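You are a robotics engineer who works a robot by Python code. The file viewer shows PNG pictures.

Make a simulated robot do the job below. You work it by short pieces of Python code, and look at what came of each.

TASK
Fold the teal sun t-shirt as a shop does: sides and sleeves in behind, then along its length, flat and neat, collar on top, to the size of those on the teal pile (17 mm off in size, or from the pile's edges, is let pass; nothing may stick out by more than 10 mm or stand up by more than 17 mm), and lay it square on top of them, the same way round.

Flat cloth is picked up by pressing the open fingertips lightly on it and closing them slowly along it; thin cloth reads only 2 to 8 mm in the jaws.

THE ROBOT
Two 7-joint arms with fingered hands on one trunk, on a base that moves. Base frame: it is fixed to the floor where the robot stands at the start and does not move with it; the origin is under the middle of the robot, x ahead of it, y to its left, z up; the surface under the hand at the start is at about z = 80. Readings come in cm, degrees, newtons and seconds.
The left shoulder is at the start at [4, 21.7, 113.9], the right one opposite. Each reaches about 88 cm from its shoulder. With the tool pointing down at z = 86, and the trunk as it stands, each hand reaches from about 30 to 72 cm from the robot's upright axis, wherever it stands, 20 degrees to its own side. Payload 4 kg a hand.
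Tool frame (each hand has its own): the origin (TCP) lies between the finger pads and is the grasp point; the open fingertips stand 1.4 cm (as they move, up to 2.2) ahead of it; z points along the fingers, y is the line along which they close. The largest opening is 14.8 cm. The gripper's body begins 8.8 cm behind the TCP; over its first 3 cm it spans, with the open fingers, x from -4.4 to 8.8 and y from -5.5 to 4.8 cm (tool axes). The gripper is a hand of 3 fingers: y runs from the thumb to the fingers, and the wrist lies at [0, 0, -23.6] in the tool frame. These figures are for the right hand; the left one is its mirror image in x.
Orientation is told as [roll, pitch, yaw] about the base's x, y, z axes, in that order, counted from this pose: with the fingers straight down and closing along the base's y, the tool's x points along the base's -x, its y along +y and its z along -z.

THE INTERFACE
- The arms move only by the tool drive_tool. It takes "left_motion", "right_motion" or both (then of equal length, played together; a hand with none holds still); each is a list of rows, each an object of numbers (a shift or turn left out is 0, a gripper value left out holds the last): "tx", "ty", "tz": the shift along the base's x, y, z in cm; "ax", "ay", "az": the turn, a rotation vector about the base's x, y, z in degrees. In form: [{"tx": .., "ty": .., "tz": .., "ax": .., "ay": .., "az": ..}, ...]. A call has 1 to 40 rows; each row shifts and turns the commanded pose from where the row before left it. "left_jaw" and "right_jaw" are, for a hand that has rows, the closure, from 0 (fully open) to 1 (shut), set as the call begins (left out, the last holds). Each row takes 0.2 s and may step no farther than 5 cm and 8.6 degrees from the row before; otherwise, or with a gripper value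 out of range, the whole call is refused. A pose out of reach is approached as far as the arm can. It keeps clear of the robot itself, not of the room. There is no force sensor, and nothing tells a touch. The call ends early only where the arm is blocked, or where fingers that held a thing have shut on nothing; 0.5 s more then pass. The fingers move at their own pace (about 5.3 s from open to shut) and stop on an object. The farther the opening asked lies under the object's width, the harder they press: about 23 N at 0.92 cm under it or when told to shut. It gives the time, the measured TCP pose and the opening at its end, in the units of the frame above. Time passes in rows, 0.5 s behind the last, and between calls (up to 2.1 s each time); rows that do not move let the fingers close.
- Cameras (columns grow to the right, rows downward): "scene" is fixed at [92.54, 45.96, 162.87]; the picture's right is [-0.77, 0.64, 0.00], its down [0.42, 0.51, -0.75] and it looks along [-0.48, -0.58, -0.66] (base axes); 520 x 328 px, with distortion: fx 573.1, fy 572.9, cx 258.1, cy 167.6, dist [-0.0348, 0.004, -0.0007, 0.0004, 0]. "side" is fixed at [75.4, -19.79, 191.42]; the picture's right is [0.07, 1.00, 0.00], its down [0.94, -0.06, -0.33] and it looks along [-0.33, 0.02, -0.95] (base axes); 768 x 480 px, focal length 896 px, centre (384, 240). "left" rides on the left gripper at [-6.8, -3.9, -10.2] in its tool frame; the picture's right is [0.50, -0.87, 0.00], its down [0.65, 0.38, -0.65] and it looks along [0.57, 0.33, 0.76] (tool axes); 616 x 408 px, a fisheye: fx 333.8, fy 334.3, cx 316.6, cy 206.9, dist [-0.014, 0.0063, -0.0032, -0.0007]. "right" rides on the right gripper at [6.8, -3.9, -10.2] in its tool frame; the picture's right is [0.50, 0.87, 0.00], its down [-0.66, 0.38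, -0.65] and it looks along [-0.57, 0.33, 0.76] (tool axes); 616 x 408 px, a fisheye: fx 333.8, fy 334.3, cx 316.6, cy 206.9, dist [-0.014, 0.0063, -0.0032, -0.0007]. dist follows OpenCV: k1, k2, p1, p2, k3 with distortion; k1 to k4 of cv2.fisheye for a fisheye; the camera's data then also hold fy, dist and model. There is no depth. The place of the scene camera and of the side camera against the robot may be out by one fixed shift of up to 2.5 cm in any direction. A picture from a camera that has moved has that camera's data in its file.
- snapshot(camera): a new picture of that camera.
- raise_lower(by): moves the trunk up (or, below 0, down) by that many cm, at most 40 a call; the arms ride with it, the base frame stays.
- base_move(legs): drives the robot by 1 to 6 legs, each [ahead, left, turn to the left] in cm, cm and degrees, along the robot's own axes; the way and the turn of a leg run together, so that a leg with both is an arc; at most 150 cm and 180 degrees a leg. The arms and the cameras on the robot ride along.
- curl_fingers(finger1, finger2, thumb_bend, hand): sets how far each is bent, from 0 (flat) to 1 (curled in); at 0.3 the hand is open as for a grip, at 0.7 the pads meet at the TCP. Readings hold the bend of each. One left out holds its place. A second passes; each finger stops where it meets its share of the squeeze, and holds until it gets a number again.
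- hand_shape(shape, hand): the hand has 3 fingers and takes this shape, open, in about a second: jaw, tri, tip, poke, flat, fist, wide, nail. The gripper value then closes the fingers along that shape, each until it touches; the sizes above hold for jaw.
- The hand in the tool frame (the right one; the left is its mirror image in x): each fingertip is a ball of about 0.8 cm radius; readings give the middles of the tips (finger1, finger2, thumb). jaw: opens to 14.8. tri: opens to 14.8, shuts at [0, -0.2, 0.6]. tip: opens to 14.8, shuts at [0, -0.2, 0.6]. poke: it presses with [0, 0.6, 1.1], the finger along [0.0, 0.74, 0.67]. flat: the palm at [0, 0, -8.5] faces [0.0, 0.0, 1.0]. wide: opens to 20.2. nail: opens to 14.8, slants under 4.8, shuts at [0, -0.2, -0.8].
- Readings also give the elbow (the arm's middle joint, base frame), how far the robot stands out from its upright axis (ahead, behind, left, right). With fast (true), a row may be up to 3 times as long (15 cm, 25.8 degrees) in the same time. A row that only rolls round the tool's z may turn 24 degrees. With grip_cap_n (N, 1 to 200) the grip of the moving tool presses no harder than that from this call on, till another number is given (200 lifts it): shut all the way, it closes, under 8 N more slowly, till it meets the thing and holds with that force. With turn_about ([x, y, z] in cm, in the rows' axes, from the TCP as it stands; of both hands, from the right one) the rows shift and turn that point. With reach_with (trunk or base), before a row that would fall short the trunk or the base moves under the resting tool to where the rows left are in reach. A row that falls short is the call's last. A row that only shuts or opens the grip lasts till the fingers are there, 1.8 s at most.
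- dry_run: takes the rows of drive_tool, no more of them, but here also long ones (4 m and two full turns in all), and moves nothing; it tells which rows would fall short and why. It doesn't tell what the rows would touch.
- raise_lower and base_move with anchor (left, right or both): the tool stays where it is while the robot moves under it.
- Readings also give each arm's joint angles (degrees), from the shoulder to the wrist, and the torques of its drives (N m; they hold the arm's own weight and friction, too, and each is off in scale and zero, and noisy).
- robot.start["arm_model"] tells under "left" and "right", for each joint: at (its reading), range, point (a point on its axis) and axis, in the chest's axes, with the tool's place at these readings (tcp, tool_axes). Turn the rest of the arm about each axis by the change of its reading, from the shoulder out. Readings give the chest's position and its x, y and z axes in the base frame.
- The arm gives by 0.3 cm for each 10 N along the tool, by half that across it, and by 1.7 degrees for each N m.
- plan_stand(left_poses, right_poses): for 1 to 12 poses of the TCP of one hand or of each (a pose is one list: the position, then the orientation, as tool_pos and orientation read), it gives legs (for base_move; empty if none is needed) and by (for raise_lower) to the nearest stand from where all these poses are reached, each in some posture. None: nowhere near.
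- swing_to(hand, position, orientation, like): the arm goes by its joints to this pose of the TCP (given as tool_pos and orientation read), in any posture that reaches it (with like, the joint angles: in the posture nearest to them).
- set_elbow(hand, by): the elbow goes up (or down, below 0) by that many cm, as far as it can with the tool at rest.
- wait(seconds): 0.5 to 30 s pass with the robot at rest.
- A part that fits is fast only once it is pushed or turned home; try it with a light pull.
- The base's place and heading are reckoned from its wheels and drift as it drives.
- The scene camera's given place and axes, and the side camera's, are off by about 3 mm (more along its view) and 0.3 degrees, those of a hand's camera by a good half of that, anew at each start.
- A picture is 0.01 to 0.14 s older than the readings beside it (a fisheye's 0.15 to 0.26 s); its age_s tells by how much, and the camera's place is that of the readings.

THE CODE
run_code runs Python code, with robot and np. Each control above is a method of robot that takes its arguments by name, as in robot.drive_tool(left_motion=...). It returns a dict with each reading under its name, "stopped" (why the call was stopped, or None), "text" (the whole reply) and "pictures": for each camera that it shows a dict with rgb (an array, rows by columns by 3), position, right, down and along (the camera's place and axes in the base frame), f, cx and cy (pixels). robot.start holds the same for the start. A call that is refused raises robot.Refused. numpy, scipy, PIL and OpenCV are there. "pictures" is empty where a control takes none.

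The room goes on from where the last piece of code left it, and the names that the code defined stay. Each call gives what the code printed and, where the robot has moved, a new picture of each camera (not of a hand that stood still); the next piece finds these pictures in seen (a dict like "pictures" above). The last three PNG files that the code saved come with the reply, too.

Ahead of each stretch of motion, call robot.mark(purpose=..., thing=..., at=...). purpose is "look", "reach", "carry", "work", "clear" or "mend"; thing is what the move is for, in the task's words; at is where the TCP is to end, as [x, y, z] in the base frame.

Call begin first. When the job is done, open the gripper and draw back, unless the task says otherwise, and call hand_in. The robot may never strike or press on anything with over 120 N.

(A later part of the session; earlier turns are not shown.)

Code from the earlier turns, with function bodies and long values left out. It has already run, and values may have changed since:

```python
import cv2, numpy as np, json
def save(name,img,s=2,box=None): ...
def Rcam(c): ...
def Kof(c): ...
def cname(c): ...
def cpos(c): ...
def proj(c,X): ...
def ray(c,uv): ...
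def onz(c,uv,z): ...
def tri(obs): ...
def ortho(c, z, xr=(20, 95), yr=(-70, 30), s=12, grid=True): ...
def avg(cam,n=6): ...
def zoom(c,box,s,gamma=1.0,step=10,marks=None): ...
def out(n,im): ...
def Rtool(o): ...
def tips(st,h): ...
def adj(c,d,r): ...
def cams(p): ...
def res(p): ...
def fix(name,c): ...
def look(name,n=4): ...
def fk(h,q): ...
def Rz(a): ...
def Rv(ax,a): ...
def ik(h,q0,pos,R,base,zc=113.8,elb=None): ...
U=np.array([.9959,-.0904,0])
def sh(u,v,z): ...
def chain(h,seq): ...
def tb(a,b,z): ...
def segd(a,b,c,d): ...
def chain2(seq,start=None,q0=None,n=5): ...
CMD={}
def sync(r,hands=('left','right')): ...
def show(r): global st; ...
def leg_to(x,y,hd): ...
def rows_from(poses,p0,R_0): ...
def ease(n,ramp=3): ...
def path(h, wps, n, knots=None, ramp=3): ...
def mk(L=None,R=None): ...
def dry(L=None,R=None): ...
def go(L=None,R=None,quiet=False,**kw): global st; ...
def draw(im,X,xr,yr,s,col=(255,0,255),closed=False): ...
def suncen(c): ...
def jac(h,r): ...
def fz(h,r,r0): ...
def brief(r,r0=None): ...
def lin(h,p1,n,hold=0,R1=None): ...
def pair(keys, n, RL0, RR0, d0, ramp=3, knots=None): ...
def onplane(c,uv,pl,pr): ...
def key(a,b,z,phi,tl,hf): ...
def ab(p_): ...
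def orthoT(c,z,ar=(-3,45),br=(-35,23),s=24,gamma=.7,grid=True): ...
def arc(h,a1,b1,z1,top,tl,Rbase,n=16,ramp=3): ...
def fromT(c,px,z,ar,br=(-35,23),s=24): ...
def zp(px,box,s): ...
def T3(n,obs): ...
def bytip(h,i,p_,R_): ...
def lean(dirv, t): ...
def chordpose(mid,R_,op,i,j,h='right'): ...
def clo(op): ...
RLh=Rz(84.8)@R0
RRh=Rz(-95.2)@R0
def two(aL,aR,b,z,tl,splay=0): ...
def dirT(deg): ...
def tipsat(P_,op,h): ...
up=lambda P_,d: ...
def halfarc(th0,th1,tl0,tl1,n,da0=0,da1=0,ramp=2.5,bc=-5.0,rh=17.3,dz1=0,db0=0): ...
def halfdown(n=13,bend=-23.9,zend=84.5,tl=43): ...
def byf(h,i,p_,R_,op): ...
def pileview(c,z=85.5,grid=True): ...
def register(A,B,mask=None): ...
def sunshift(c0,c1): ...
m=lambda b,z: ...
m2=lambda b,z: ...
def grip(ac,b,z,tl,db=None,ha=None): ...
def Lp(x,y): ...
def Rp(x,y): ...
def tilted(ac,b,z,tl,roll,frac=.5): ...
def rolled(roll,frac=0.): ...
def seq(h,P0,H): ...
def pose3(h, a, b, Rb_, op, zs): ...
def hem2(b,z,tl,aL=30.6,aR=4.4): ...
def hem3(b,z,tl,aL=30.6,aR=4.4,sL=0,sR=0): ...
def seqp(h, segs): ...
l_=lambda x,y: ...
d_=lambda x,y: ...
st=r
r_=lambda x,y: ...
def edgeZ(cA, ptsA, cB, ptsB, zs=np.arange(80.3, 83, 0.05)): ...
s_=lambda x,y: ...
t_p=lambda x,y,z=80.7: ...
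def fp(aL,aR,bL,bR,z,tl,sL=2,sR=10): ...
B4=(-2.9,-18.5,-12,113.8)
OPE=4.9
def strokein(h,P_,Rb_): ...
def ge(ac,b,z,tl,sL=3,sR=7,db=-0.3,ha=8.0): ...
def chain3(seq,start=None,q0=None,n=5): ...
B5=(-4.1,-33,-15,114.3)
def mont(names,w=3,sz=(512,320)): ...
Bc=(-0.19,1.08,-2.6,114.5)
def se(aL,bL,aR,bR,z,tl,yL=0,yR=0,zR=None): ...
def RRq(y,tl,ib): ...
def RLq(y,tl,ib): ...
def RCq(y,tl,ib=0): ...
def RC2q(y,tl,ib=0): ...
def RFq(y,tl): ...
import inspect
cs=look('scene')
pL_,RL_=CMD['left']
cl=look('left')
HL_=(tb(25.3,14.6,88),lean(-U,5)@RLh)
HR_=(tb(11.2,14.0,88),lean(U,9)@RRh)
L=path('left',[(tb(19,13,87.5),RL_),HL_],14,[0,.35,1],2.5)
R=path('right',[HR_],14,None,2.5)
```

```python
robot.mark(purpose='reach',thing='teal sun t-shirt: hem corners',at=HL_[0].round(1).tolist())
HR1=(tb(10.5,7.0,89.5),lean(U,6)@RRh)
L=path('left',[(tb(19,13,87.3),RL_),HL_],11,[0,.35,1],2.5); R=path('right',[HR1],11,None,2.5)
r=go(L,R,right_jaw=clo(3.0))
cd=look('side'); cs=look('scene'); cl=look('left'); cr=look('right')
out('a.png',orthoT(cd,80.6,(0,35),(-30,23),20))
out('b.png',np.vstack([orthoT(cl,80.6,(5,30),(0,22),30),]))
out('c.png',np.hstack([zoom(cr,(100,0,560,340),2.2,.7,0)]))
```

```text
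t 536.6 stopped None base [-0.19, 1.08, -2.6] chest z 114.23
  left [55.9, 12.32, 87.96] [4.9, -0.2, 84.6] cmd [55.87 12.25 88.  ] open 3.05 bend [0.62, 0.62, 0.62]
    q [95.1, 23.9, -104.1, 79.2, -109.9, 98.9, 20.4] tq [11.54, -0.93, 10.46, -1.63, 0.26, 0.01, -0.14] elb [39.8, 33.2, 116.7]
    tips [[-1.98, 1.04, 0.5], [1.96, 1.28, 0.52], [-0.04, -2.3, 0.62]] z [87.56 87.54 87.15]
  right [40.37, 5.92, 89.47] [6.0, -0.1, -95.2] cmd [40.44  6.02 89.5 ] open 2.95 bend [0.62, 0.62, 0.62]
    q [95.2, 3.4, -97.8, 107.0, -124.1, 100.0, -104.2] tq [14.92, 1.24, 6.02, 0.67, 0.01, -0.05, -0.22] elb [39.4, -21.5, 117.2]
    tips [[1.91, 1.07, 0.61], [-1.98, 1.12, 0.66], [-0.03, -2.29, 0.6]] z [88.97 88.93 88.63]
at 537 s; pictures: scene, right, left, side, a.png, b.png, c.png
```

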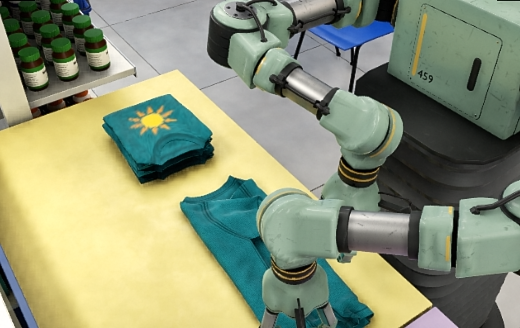

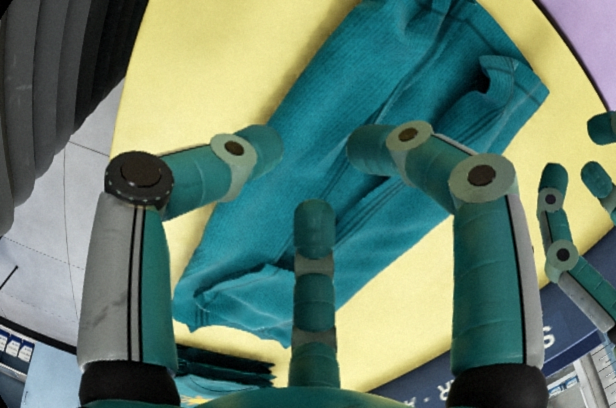

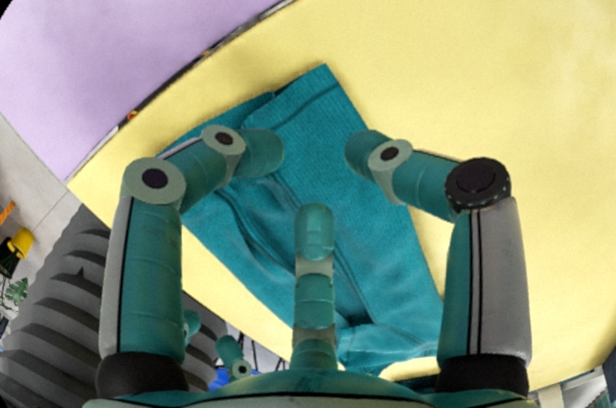

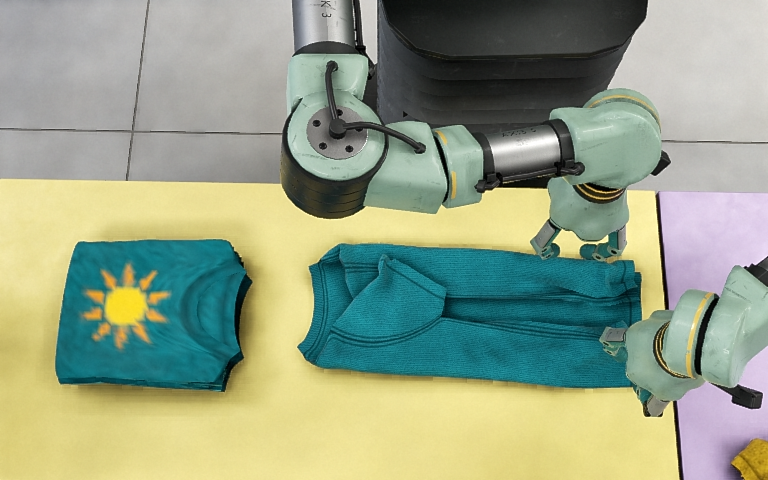

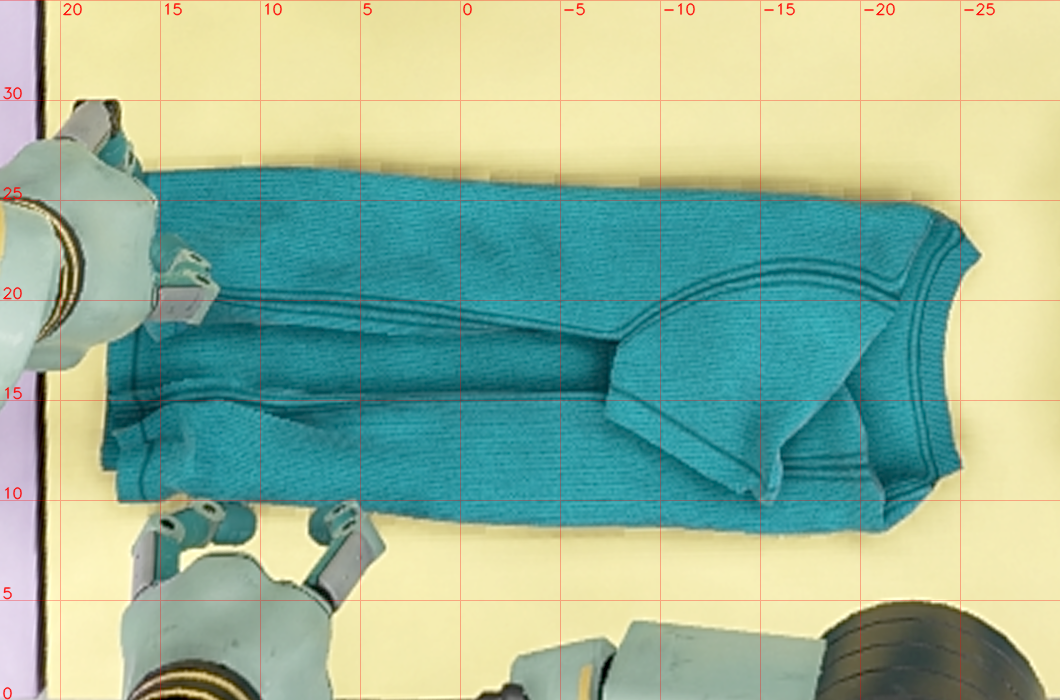

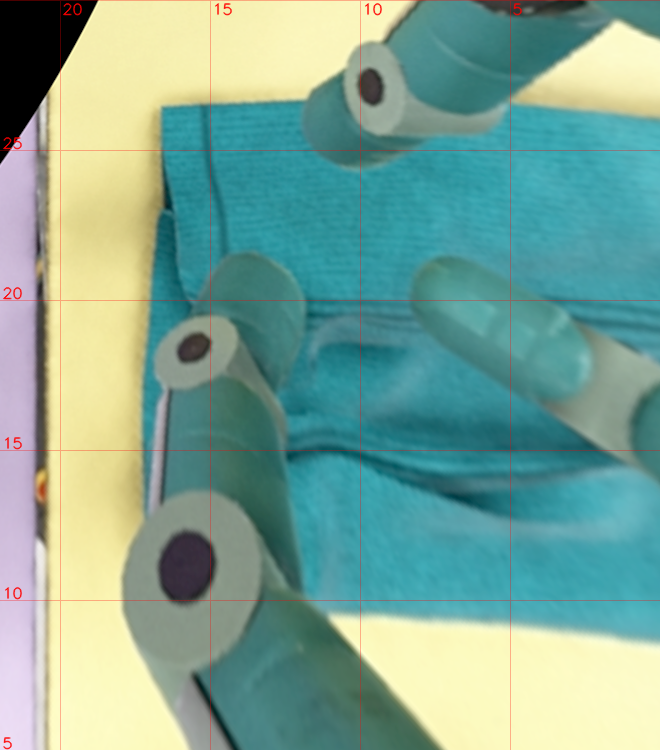

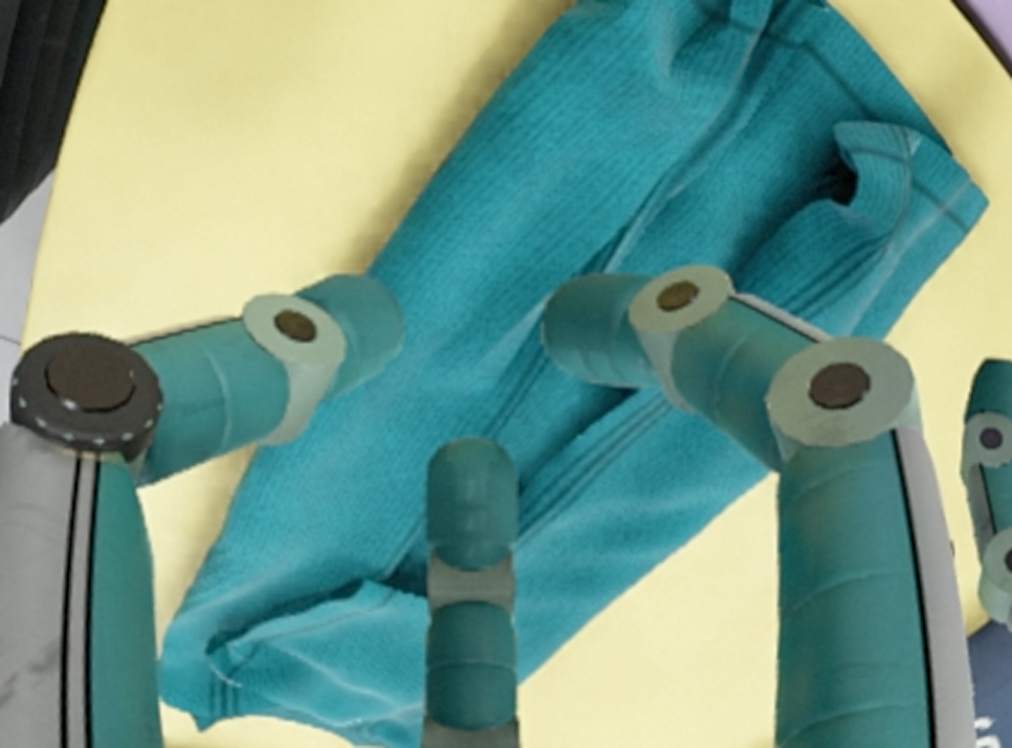

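```python
PLh=pose3('left',25.35,15.0,RLh,3.0,[80.75,81.17,80.72]); PRh=pose3('right',11.3,15.5,RRh,3.0,[80.78,81.17,80.72])
print(tipsat(PLh,3.0,'left')); print(tipsat(PRh,3.0,'right'))
chain3([('pinch',PLh,PRh,Bc),('lift',)+fp(25.3,11.3,17,17.5,85,-8,3,6)+(Bc,),('a1',)+fp(25.0,11.0,12,12.5,93,0,3,6)+(Bc,),('top',)+fp(24.6,10.6,1,1.5,98,12,3,6)+(Bc,),('top',)+fp(24.6,10.6,1,1.5,98,12,3,6)+((-2.9,-18.5,-12,114.3),),('land',)+fp(23.8,9.8,-18,-17.5,84.6,35,3,6)+((-2.9,-18.5,-12,114.3),)])
print(B4,B5)
L=path('left',[up(PLh,2.0),PLh],14,[0,.65,1],2.5); R=path('right',[up(PRh,3.0),PRh],14,[0,.65,1],2.5)
dry(L,R)
out('a.png',zoom(cd,(560,230,690,410),6,.7,10,marks=[tb(*t) for t in np.vstack([tipsat(PLh,3.0,'left'),tipsat(PRh,3.0,'right')])]))
out('b.png',zoom(cl,(180,20,460,240),4,.7,20,marks=[tb(t[0],t[1],80.3) for t in tipsat(PLh,3.0,'left')]))
```

```text
[[24.2  16.99 80.75]
 [24.21 13.02 81.17]
 [27.64 14.99 80.72]]
[[12.45 17.49 80.78]
 [12.44 13.52 81.17]
 [ 9.01 15.49 80.72]]
pinch  | l q[  91.   25. -113.   76.  -98.   80.   22.] e0.0 elb[  7.  35. 114.] r54 | r q[  91.  -16. -110.   78. -116.   91. -110.] e0.0 elb[  9.  -9. 114.] r54 gap 12
lift   | l q[  96.   29. -114.   80.  -95.   80.   20.] e0.0 elb[  6.  37. 117.] r53 | r q[  94.  -20. -108.   73. -115.   97. -114.] e0.0 elb[  8.  -6. 116.] r55 gap 12
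a1     | l q[ 104.   20. -112.   80.  -99.   94.   24.] e0.0 elb[  7.  32. 122.] r53 | r q[ 103.   -6. -101.   94. -112.   93. -107.] e0.0 elb[ 10. -15. 122.] r49 gap 13
top    | l q[ 108.   -2. -111.   63. -104.  112.   21.] e0.0 elb[  9.  18. 125.] r58 | r q[ 107.   20.  -97.  119. -109.   84. -102.] e0.0 elb[ 10. -31. 124.] r39 gap 14
top    | l q[ 112.   38. -114.   89. -114.  112.   17.] e0.0 elb[  7.  16. 125.] r50 | r q[ 106.  -21.  -96.   75. -102.   84. -114.] e0.0 elb[  4. -31. 124.] r55 gap 13
land   | l q[  93.   -4. -122.   59. -122.  121.   26.] e0.0 elb[ 11. -10. 115.] r59 | r q[  91.   19. -113.  116. -121.   41.  -90.] e0.0 elb[  5. -57. 114.] r40 gap 15
(-2.9, -18.5, -12, 113.8) (-4.1, -33, -15, 114.3)
every row is in reach
left fingertips at the last pose, as now bent (base frame): [[55.1, 14.8, 80.8], [54.6, 10.8, 81.2], [58.3, 12.5, 80.7]]
right fingertips at the last pose, as now bent (base frame): [[43.2, 16.1, 80.8], [42.9, 12.3, 81.2], [39.7, 14.5, 80.7]]
at 537 s; pictures: scene, side, a.png, b.png
```

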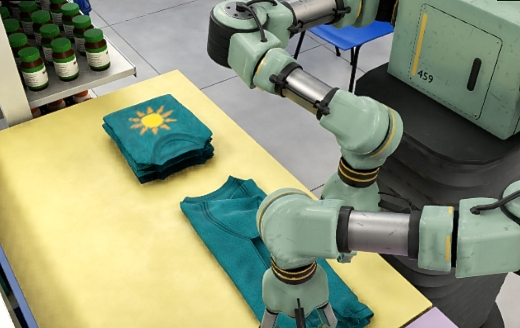

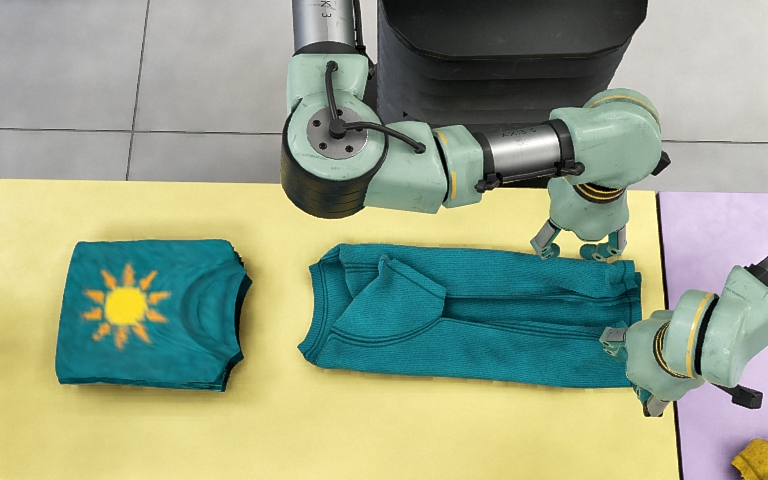

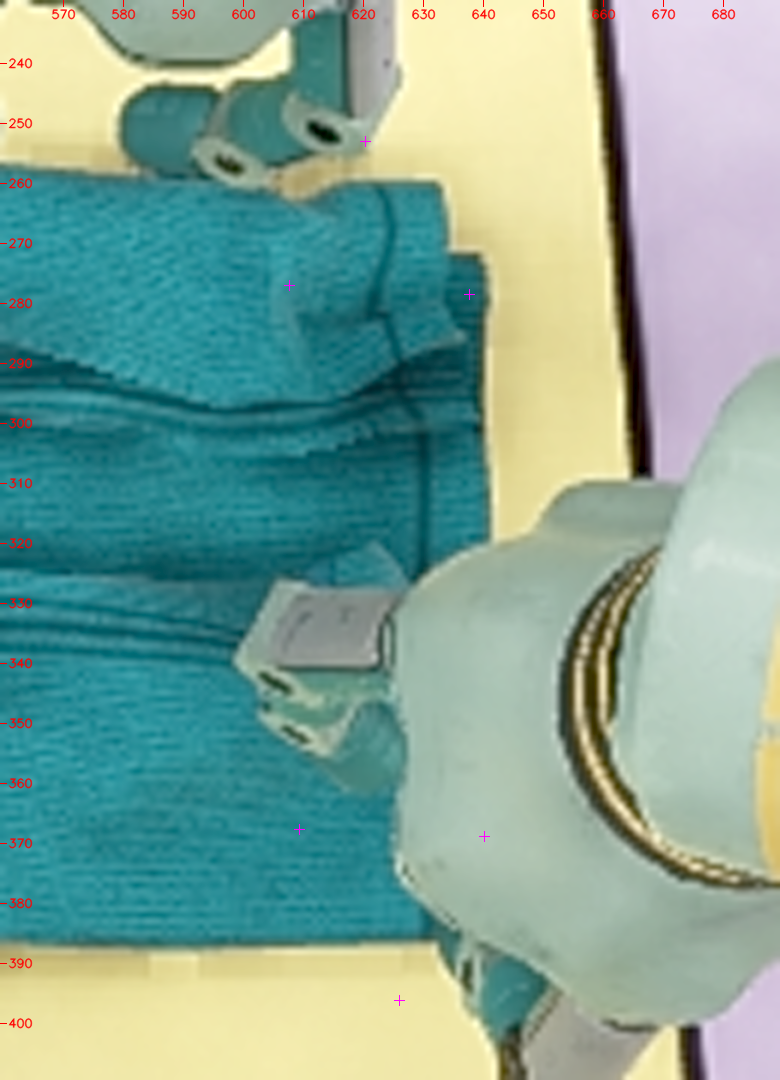

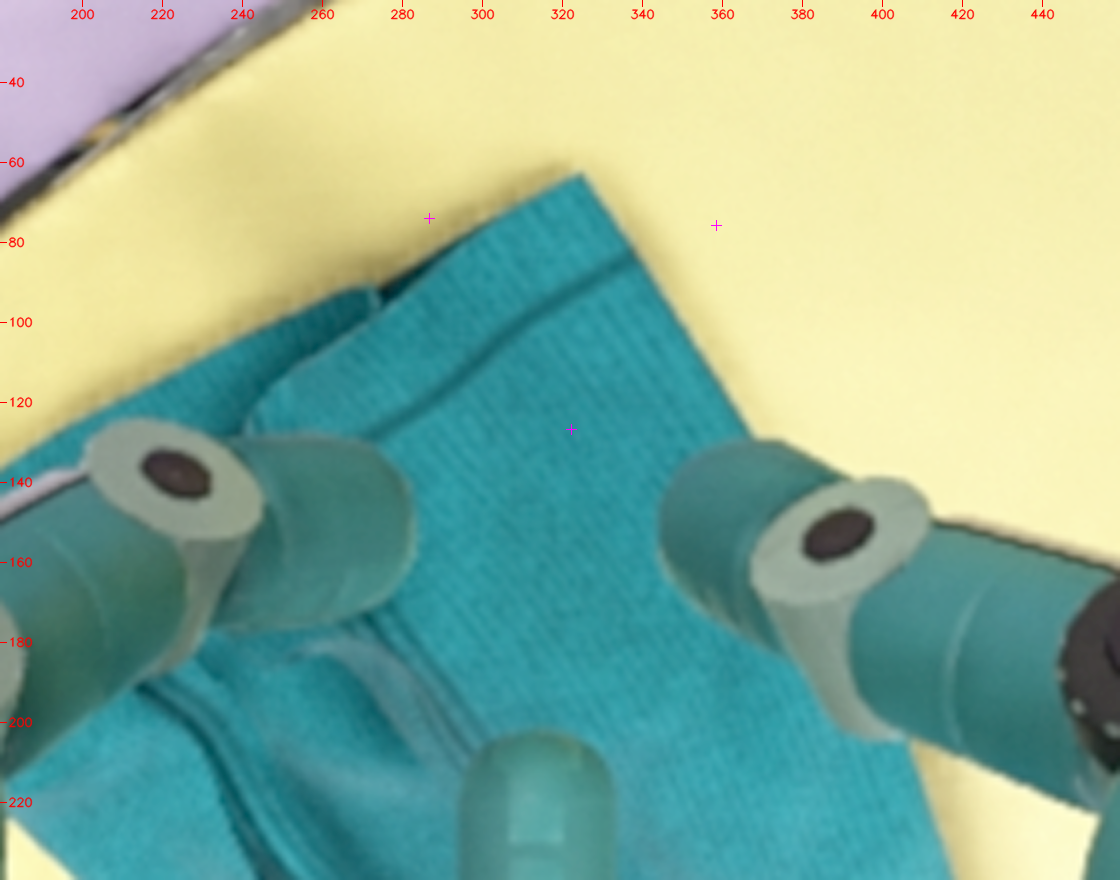

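```python
PLh=pose3('left',25.25,14.85,RLh,3.0,[80.75,81.17,80.72]); PRh=pose3('right',11.3,15.45,RRh,3.0,[80.8,81.17,80.72])
robot.mark(purpose='reach',thing='teal sun t-shirt: hem corners',at=PLh[0].round(1).tolist())
L=path('left',[up(PLh,2.0),PLh],14,[0,.65,1],2.5); R=path('right',[up(PRh,3.0),PRh],14,[0,.65,1],2.5)
r=go(L,R)
cl=look('left'); cr=look('right')
out('b.png',np.vstack([zoom(cl,(100,0,540,300),2.2,.7,0),zoom(cr,(100,0,540,300),2.2,.7,0)]))
```

```text
t 539.9 stopped None base [-0.19, 1.08, -2.6] chest z 114.33
  left [55.86, 12.63, 81.72] [3.9, 5.7, 84.8] cmd [55.89 12.57 81.48] open 3.05 bend [0.63, 0.62, 0.62]
    q [86.5, 27.0, -101.2, 78.9, -110.2, 89.4, 21.4] tq [10.02, -1.32, 8.61, -0.31, 0.43, -0.09, -0.22] elb [39.19, 35.1, 111.8]
    tips [[-1.88, 1.08, 0.5], [1.96, 1.28, 0.52], [-0.03, -2.19, 0.52]] z [81.11 81.49 81.05]
  right [41.91, 14.41, 81.76] [4.5, -5.1, -95.3] cmd [41.96 14.42 81.49] open 3.0 bend [0.63, 0.62, 0.62]
    q [87.6, -14.1, -104.5, 80.7, -123.9, 97.9, -111.4] tq [12.84, 0.03, 4.54, 0.46, 0.28, 0.03, -0.28] elb [38.0, -10.5, 112.2]
    tips [[1.89, 1.27, 0.54], [-1.98, 1.12, 0.66], [-0.03, -2.29, 0.6]] z [81.16 81.37 80.99]
at 540 s; pictures: scene, right, left, side, b.png
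```

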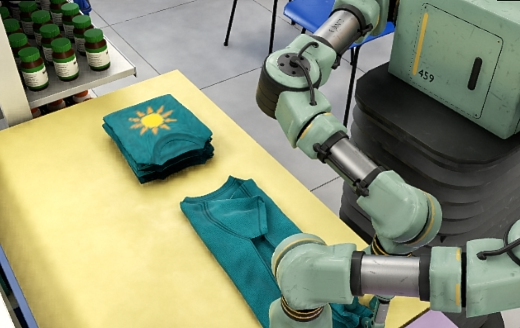

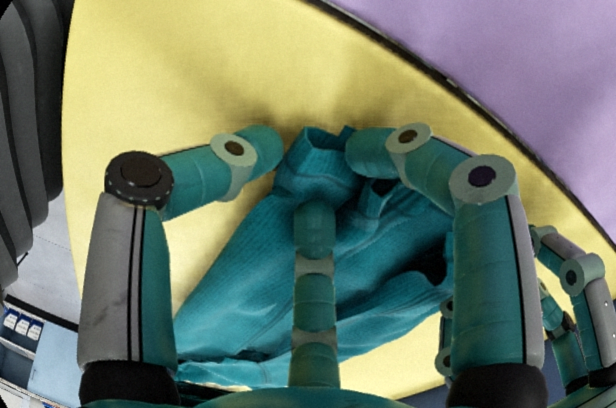

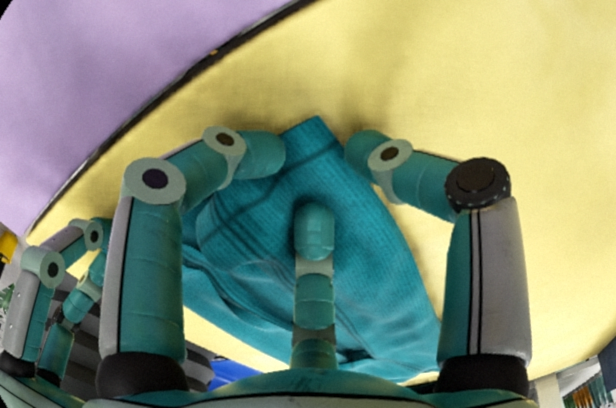

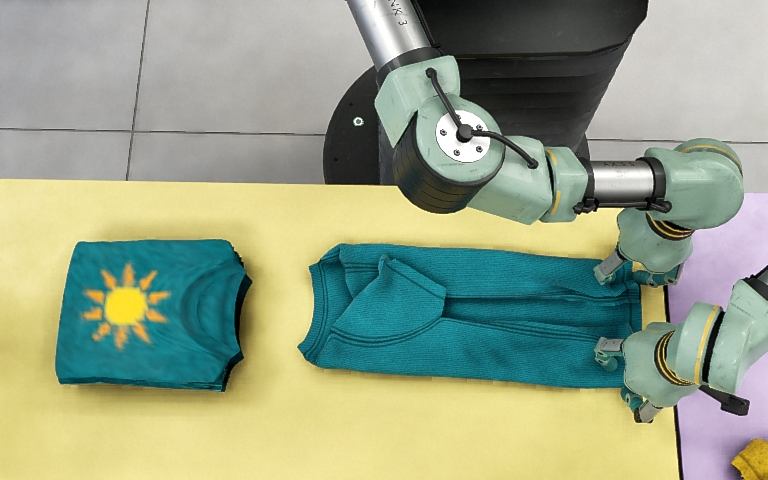

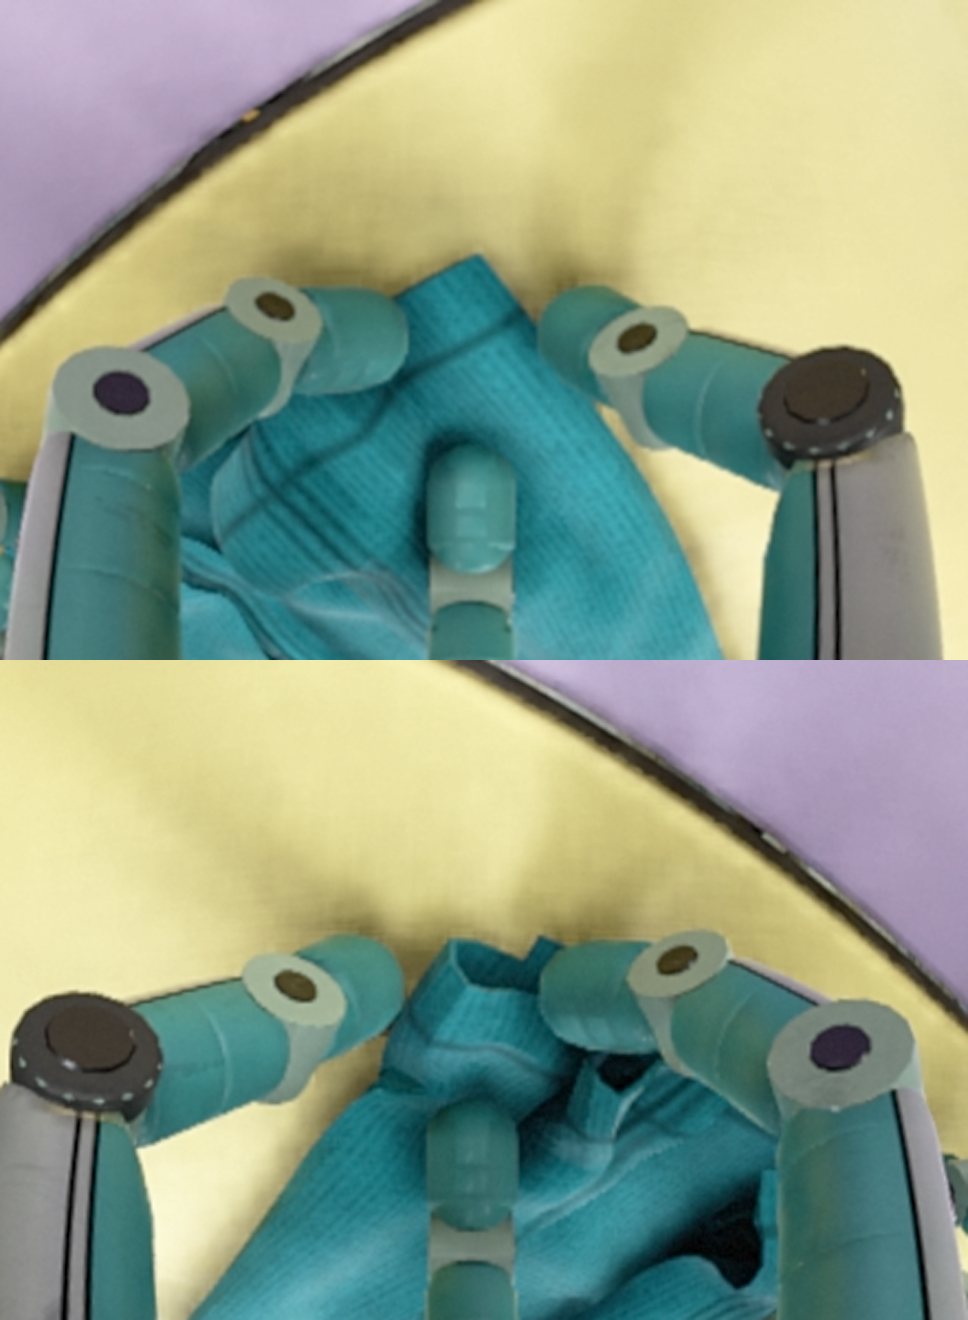

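```python
robot.mark(purpose='work',thing='teal sun t-shirt: hem corners',at=PLh[0].round(1).tolist())
r=go(lin('left',PLh[0],8),lin('right',PRh[0],8),left_jaw=1,right_jaw=1)
cl=look('left'); cr=look('right')
out('b.png',np.vstack([zoom(cl,(100,0,540,300),2.2,.7,0),zoom(cr,(100,0,540,300),2.2,.7,0)]))
```

```text
t 543.2 stopped None base [-0.19, 1.08, -2.6] chest z 114.33
  left [55.89, 12.51, 81.73] [3.8, 6.0, 84.8] cmd [55.89 12.57 81.48] open 0.0 bend [0.71, 0.7, 0.7]
    q [86.5, 27.0, -101.1, 78.8, -110.1, 89.2, 21.4] tq [9.87, 0.76, 7.7, -0.45, 0.05, 0.1, -0.18] elb [39.2, 35.1, 111.7]
    tips [[-0.44, 0.49, 0.51], [0.56, 0.31, 0.77], [0.03, -0.49, 0.65]] z [81.21 81.04 81.06]
  right [41.96, 14.37, 81.79] [4.5, -5.3, -95.4] cmd [41.96 14.42 81.49] open 0.0 bend [0.7, 0.68, 0.7]
    q [87.7, -14.2, -104.6, 80.5, -123.9, 98.0, -111.6] tq [12.7, -0.43, 4.45, 0.94, 0.47, 0.0, -0.2] elb [38.0, -10.4, 112.3]
    tips [[0.69, 0.57, 0.52], [-1.05, 0.61, 0.57], [0.02, -0.45, 0.71]] z [81.25 81.37 81.05]
at 543 s; pictures: scene, right, left, side, b.png
```

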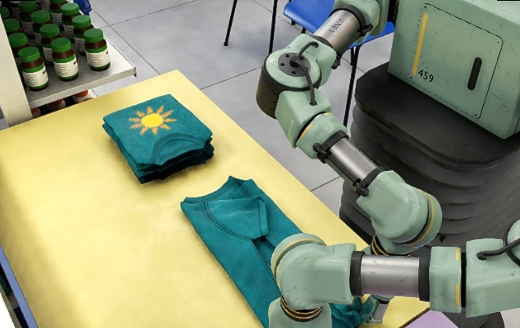

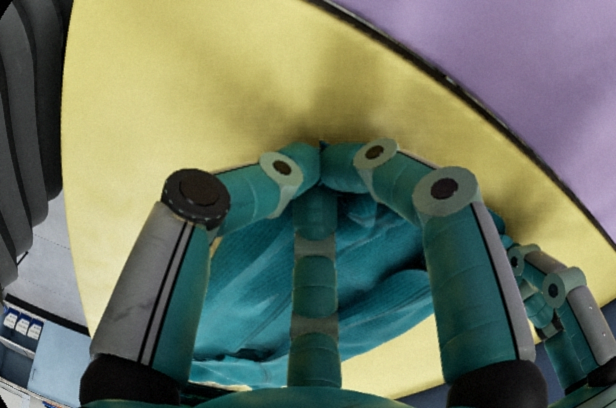

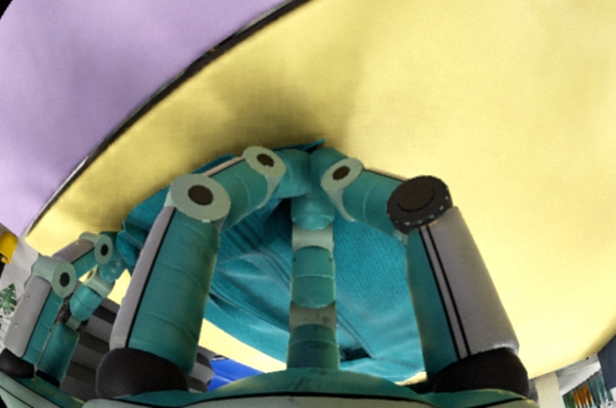

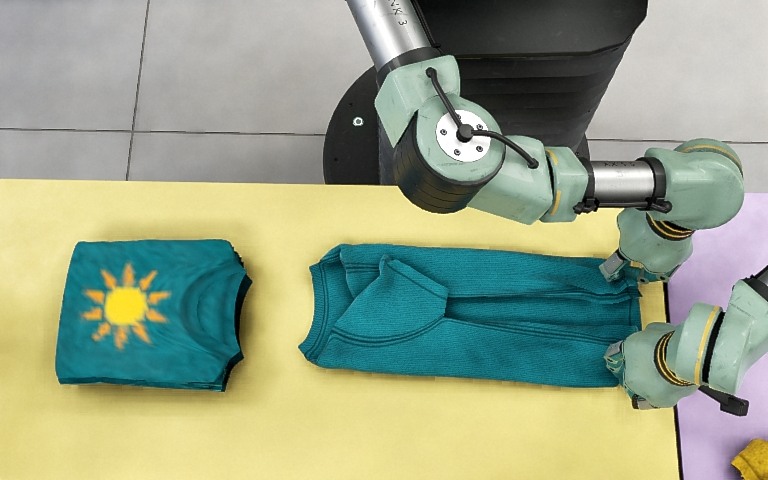

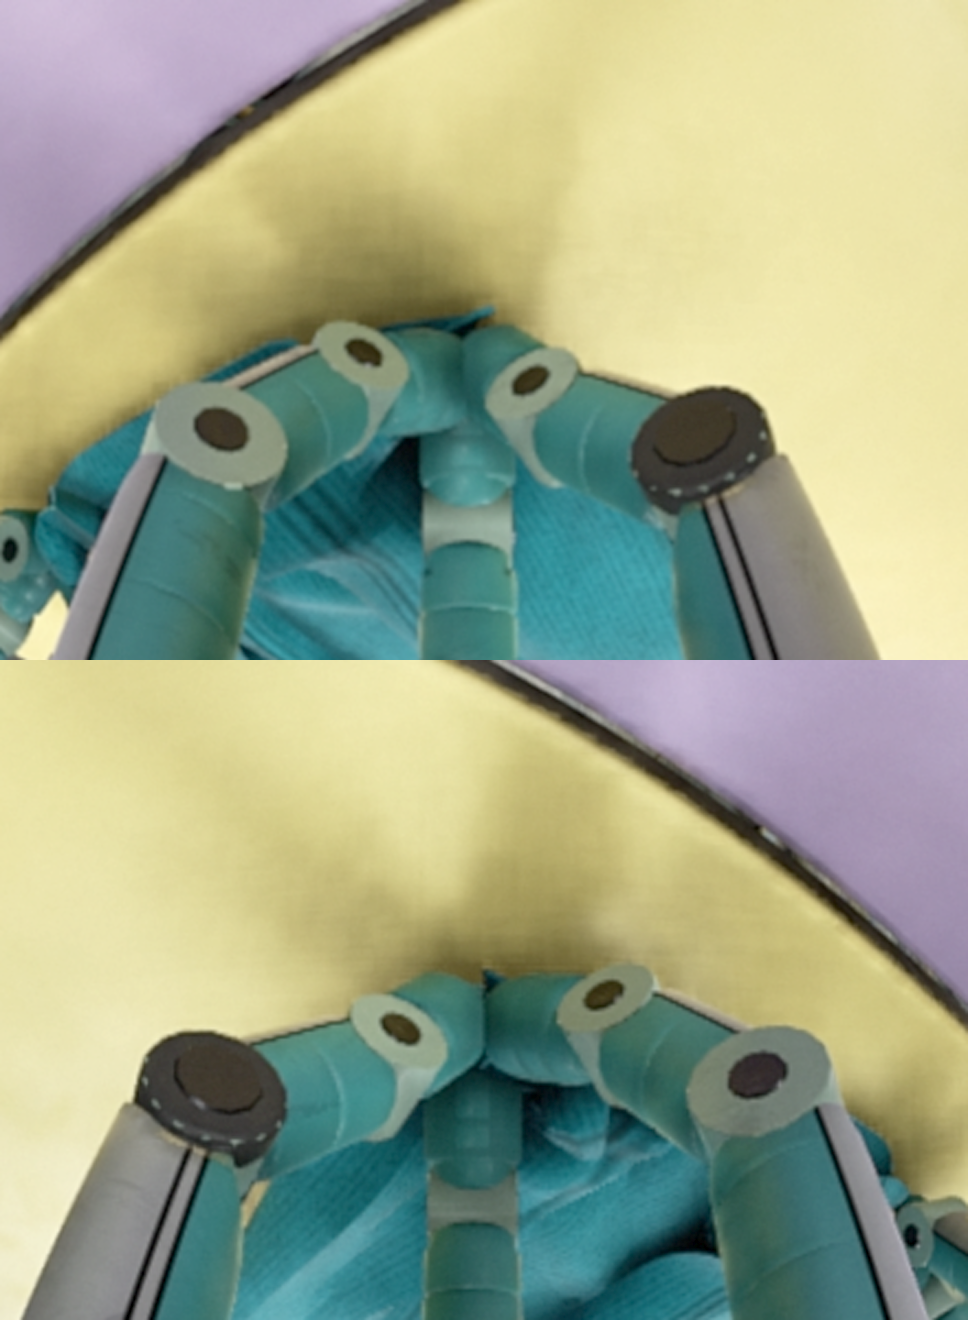

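```python
robot.mark(purpose='work',thing='teal sun t-shirt: hem corners',at=up(PLh,2.2)[0].round(1).tolist())
r=go(path('left',[up(PLh,2.2)],4,None,1.5),path('right',[up(PRh,2.0)],4,None,1.5))
cl=look('left'); cr=look('right'); cd=look('side')
out('b.png',np.vstack([zoom(cl,(100,0,540,300),2.2,.7,0),zoom(cr,(100,0,540,300),2.2,.7,0)]))
out('a.png',zoom(cd,(540,230,720,430),5,.7,10))
```

```text
t 544.4 stopped None base [-0.19, 1.08, -2.6] chest z 114.32
  left [55.89, 12.6, 83.63] [3.9, 5.9, 84.8] cmd [55.89 12.57 83.68] open 0.0 bend [0.71, 0.7, 0.7]
    q [88.6, 27.5, -101.0, 80.1, -109.6, 91.0, 21.3] tq [11.87, -0.56, 10.5, -0.65, 0.42, 0.12, -0.2] elb [39.1, 35.3, 113.0]
    tips [[-0.44, 0.49, 0.51], [0.56, 0.31, 0.77], [0.03, -0.49, 0.65]] z [83.11 82.94 82.95]
  right [41.92, 14.35, 83.46] [4.3, -5.3, -95.3] cmd [41.96 14.42 83.49] open 0.0 bend [0.7, 0.68, 0.7]
    q [89.7, -13.9, -103.6, 81.6, -122.5, 99.1, -111.8] tq [15.56, -0.72, 5.87, 0.65, 0.17, 0.13, -0.25] elb [38.1, -10.6, 113.5]
    tips [[0.69, 0.57, 0.52], [-0.86, 0.57, 0.61], [0.02, -0.57, 0.65]] z [82.92 82.98 82.77]
at 545 s; pictures: scene, right, left, side, b.png, a.png
```

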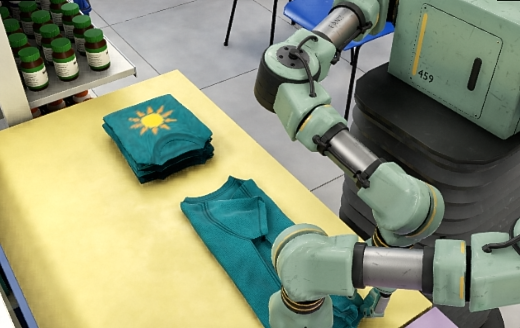

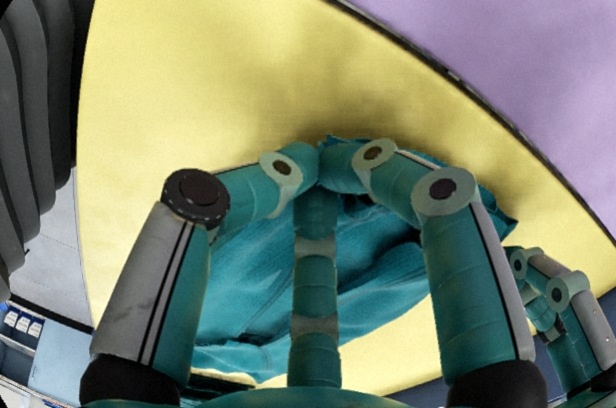

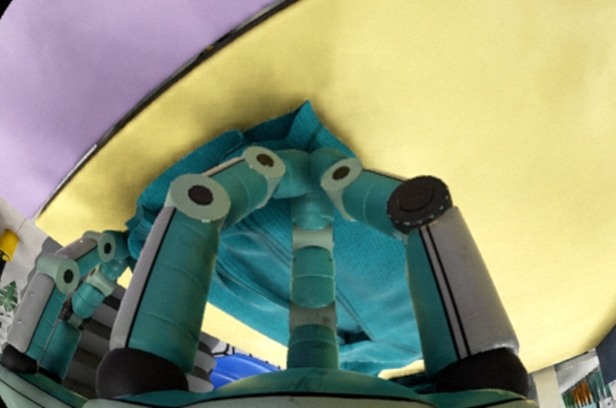

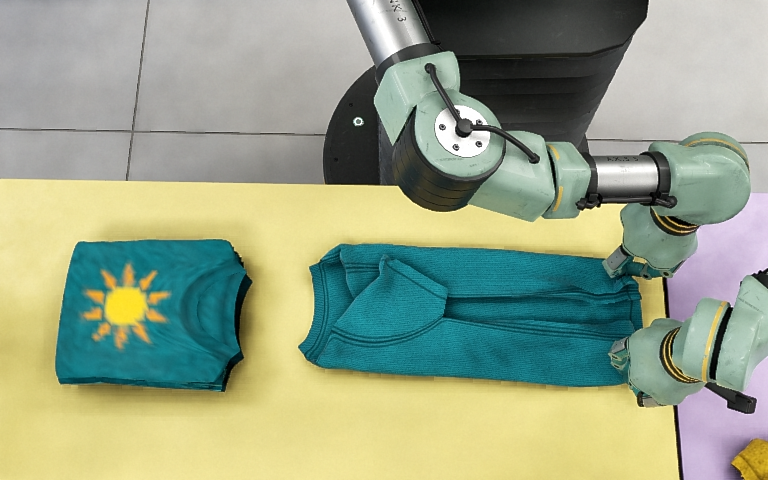

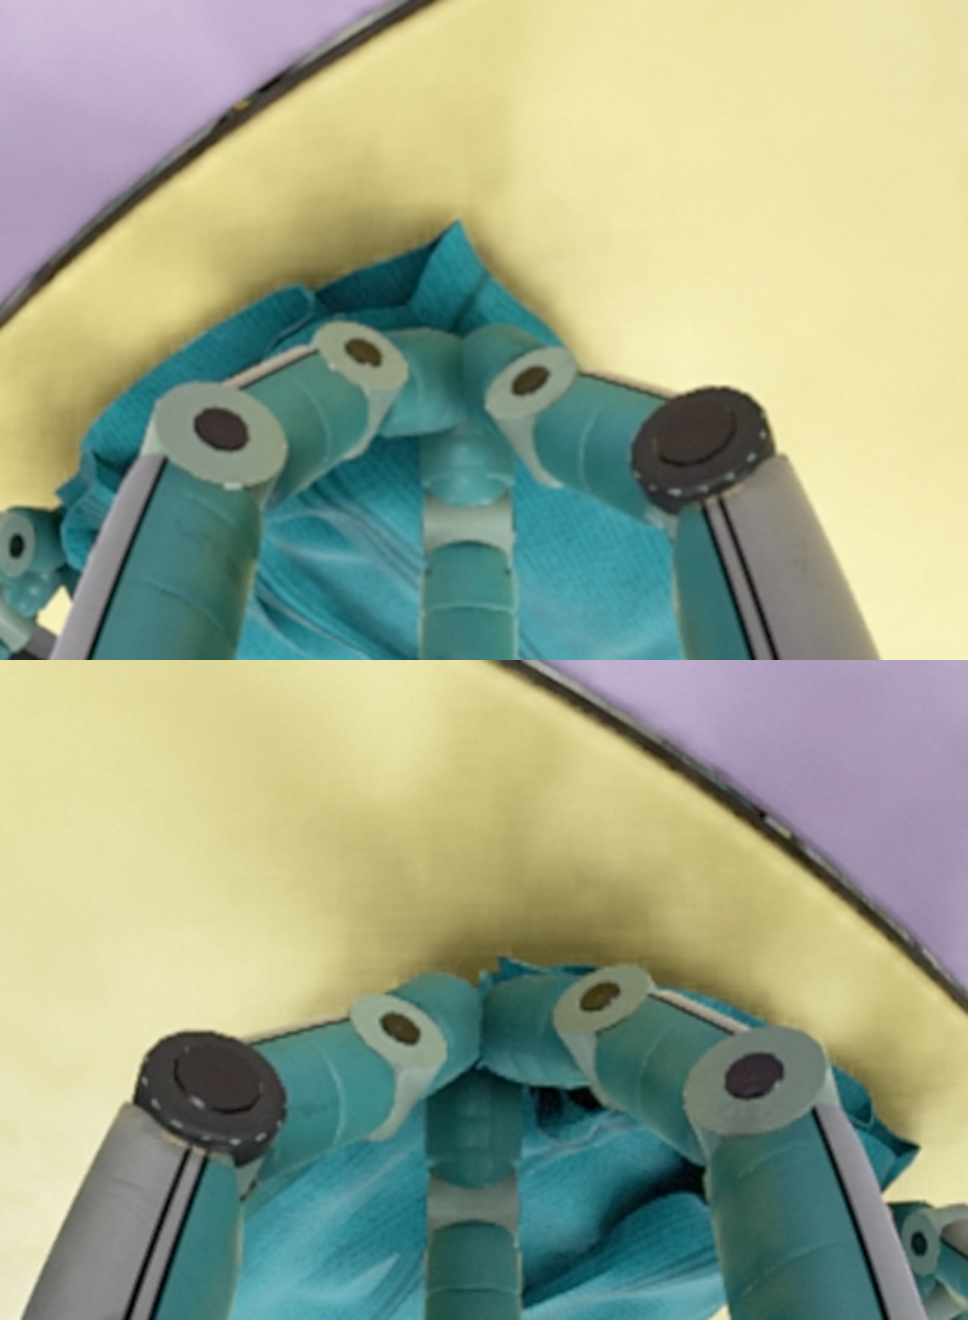

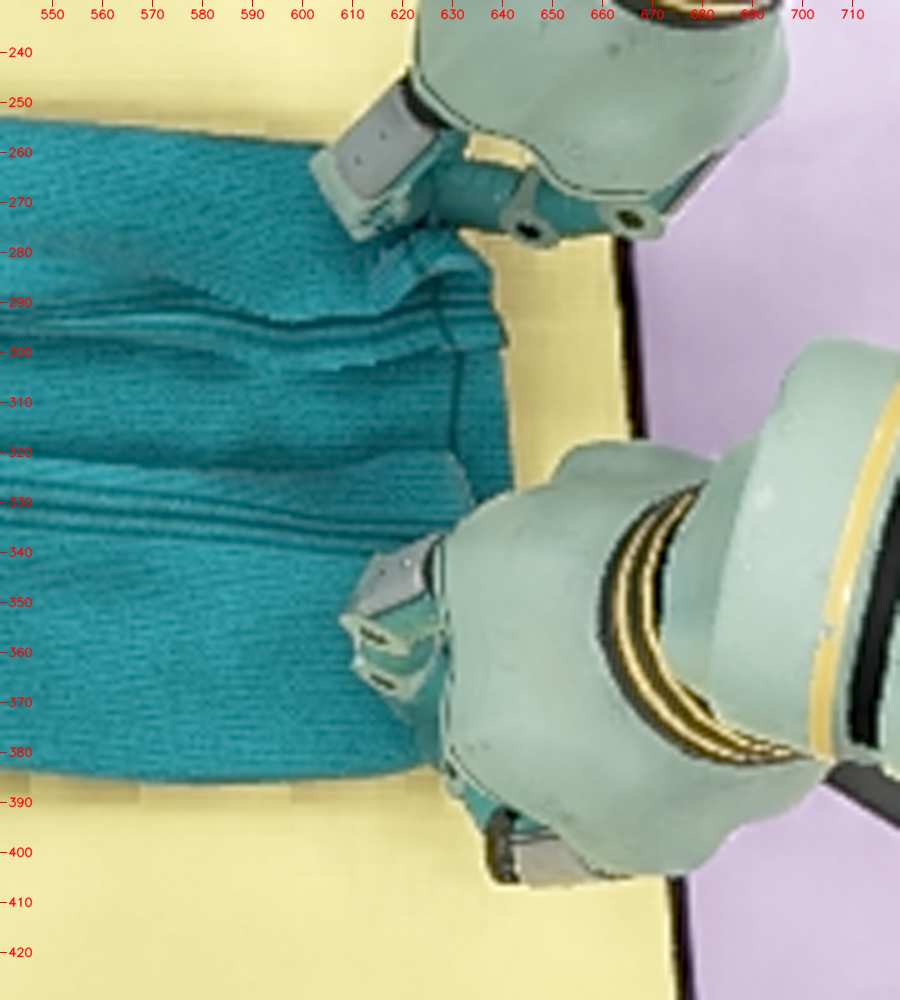

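```python
PLh=pose3('left',24.4,14.3,RLh,4.0,[80.8,80.95,80.72])
robot.mark(purpose='mend',thing='teal sun t-shirt: far hem corner',at=PLh[0].round(1).tolist())
L=path('left',[up(PLh,2.3)],7,None,2)
r=go(L,left_jaw=clo(4.0))
cl=look('left'); cd=look('side')
print(tipsat(PLh,4.0,'left'))
out('b.png',zoom(cl,(160,20,480,260),3.5,.7,20,marks=[tb(t[0],t[1],80.4) for t in tipsat(PLh,4.0,'left')]+[tb(24.4,14.3,80.4)]))
out('a.png',orthoT(cl,80.4,(15,31),(5,21),45))
```

```text
t 546.3 stopped None base [-0.19, 1.08, -2.6] chest z 114.32
  left [54.95, 12.08, 83.76] [2.2, 1.6, 84.7] cmd [54.97 12.05 83.72] open 3.78 bend [0.59, 0.59, 0.6]
    q [90.1, 26.3, -103.0, 84.4, -113.5, 91.9, 27.3] tq [11.17, -0.23, 10.48, -0.04, 0.21, 0.01, -0.09] elb [39.4, 34.6, 113.8]
    tips [[-2.33, 1.49, 0.65], [2.44, 1.32, 0.54], [0.05, -2.81, 0.57]] z [83.1  83.34 83.08]
  right [41.9, 14.36, 83.46] [4.3, -5.3, -95.3] cmd [41.96 14.42 83.49] open 0.0 bend [0.7, 0.68, 0.7]
    q [89.7, -13.9, -103.6, 81.6, -122.5, 99.1, -111.8] tq [15.24, -0.39, 6.18, 0.45, 0.14, 0.05, -0.24] elb [38.1, -10.6, 113.5]
    tips [[0.69, 0.57, 0.52], [-0.86, 0.57, 0.61], [0.02, -0.57, 0.65]] z [82.92 82.98 82.77]
[[23.   16.72 80.8 ]
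 [23.   11.88 80.95]
 [27.2  14.3  80.72]]
at 546 s; pictures: scene, left, side, b.png, a.png
```

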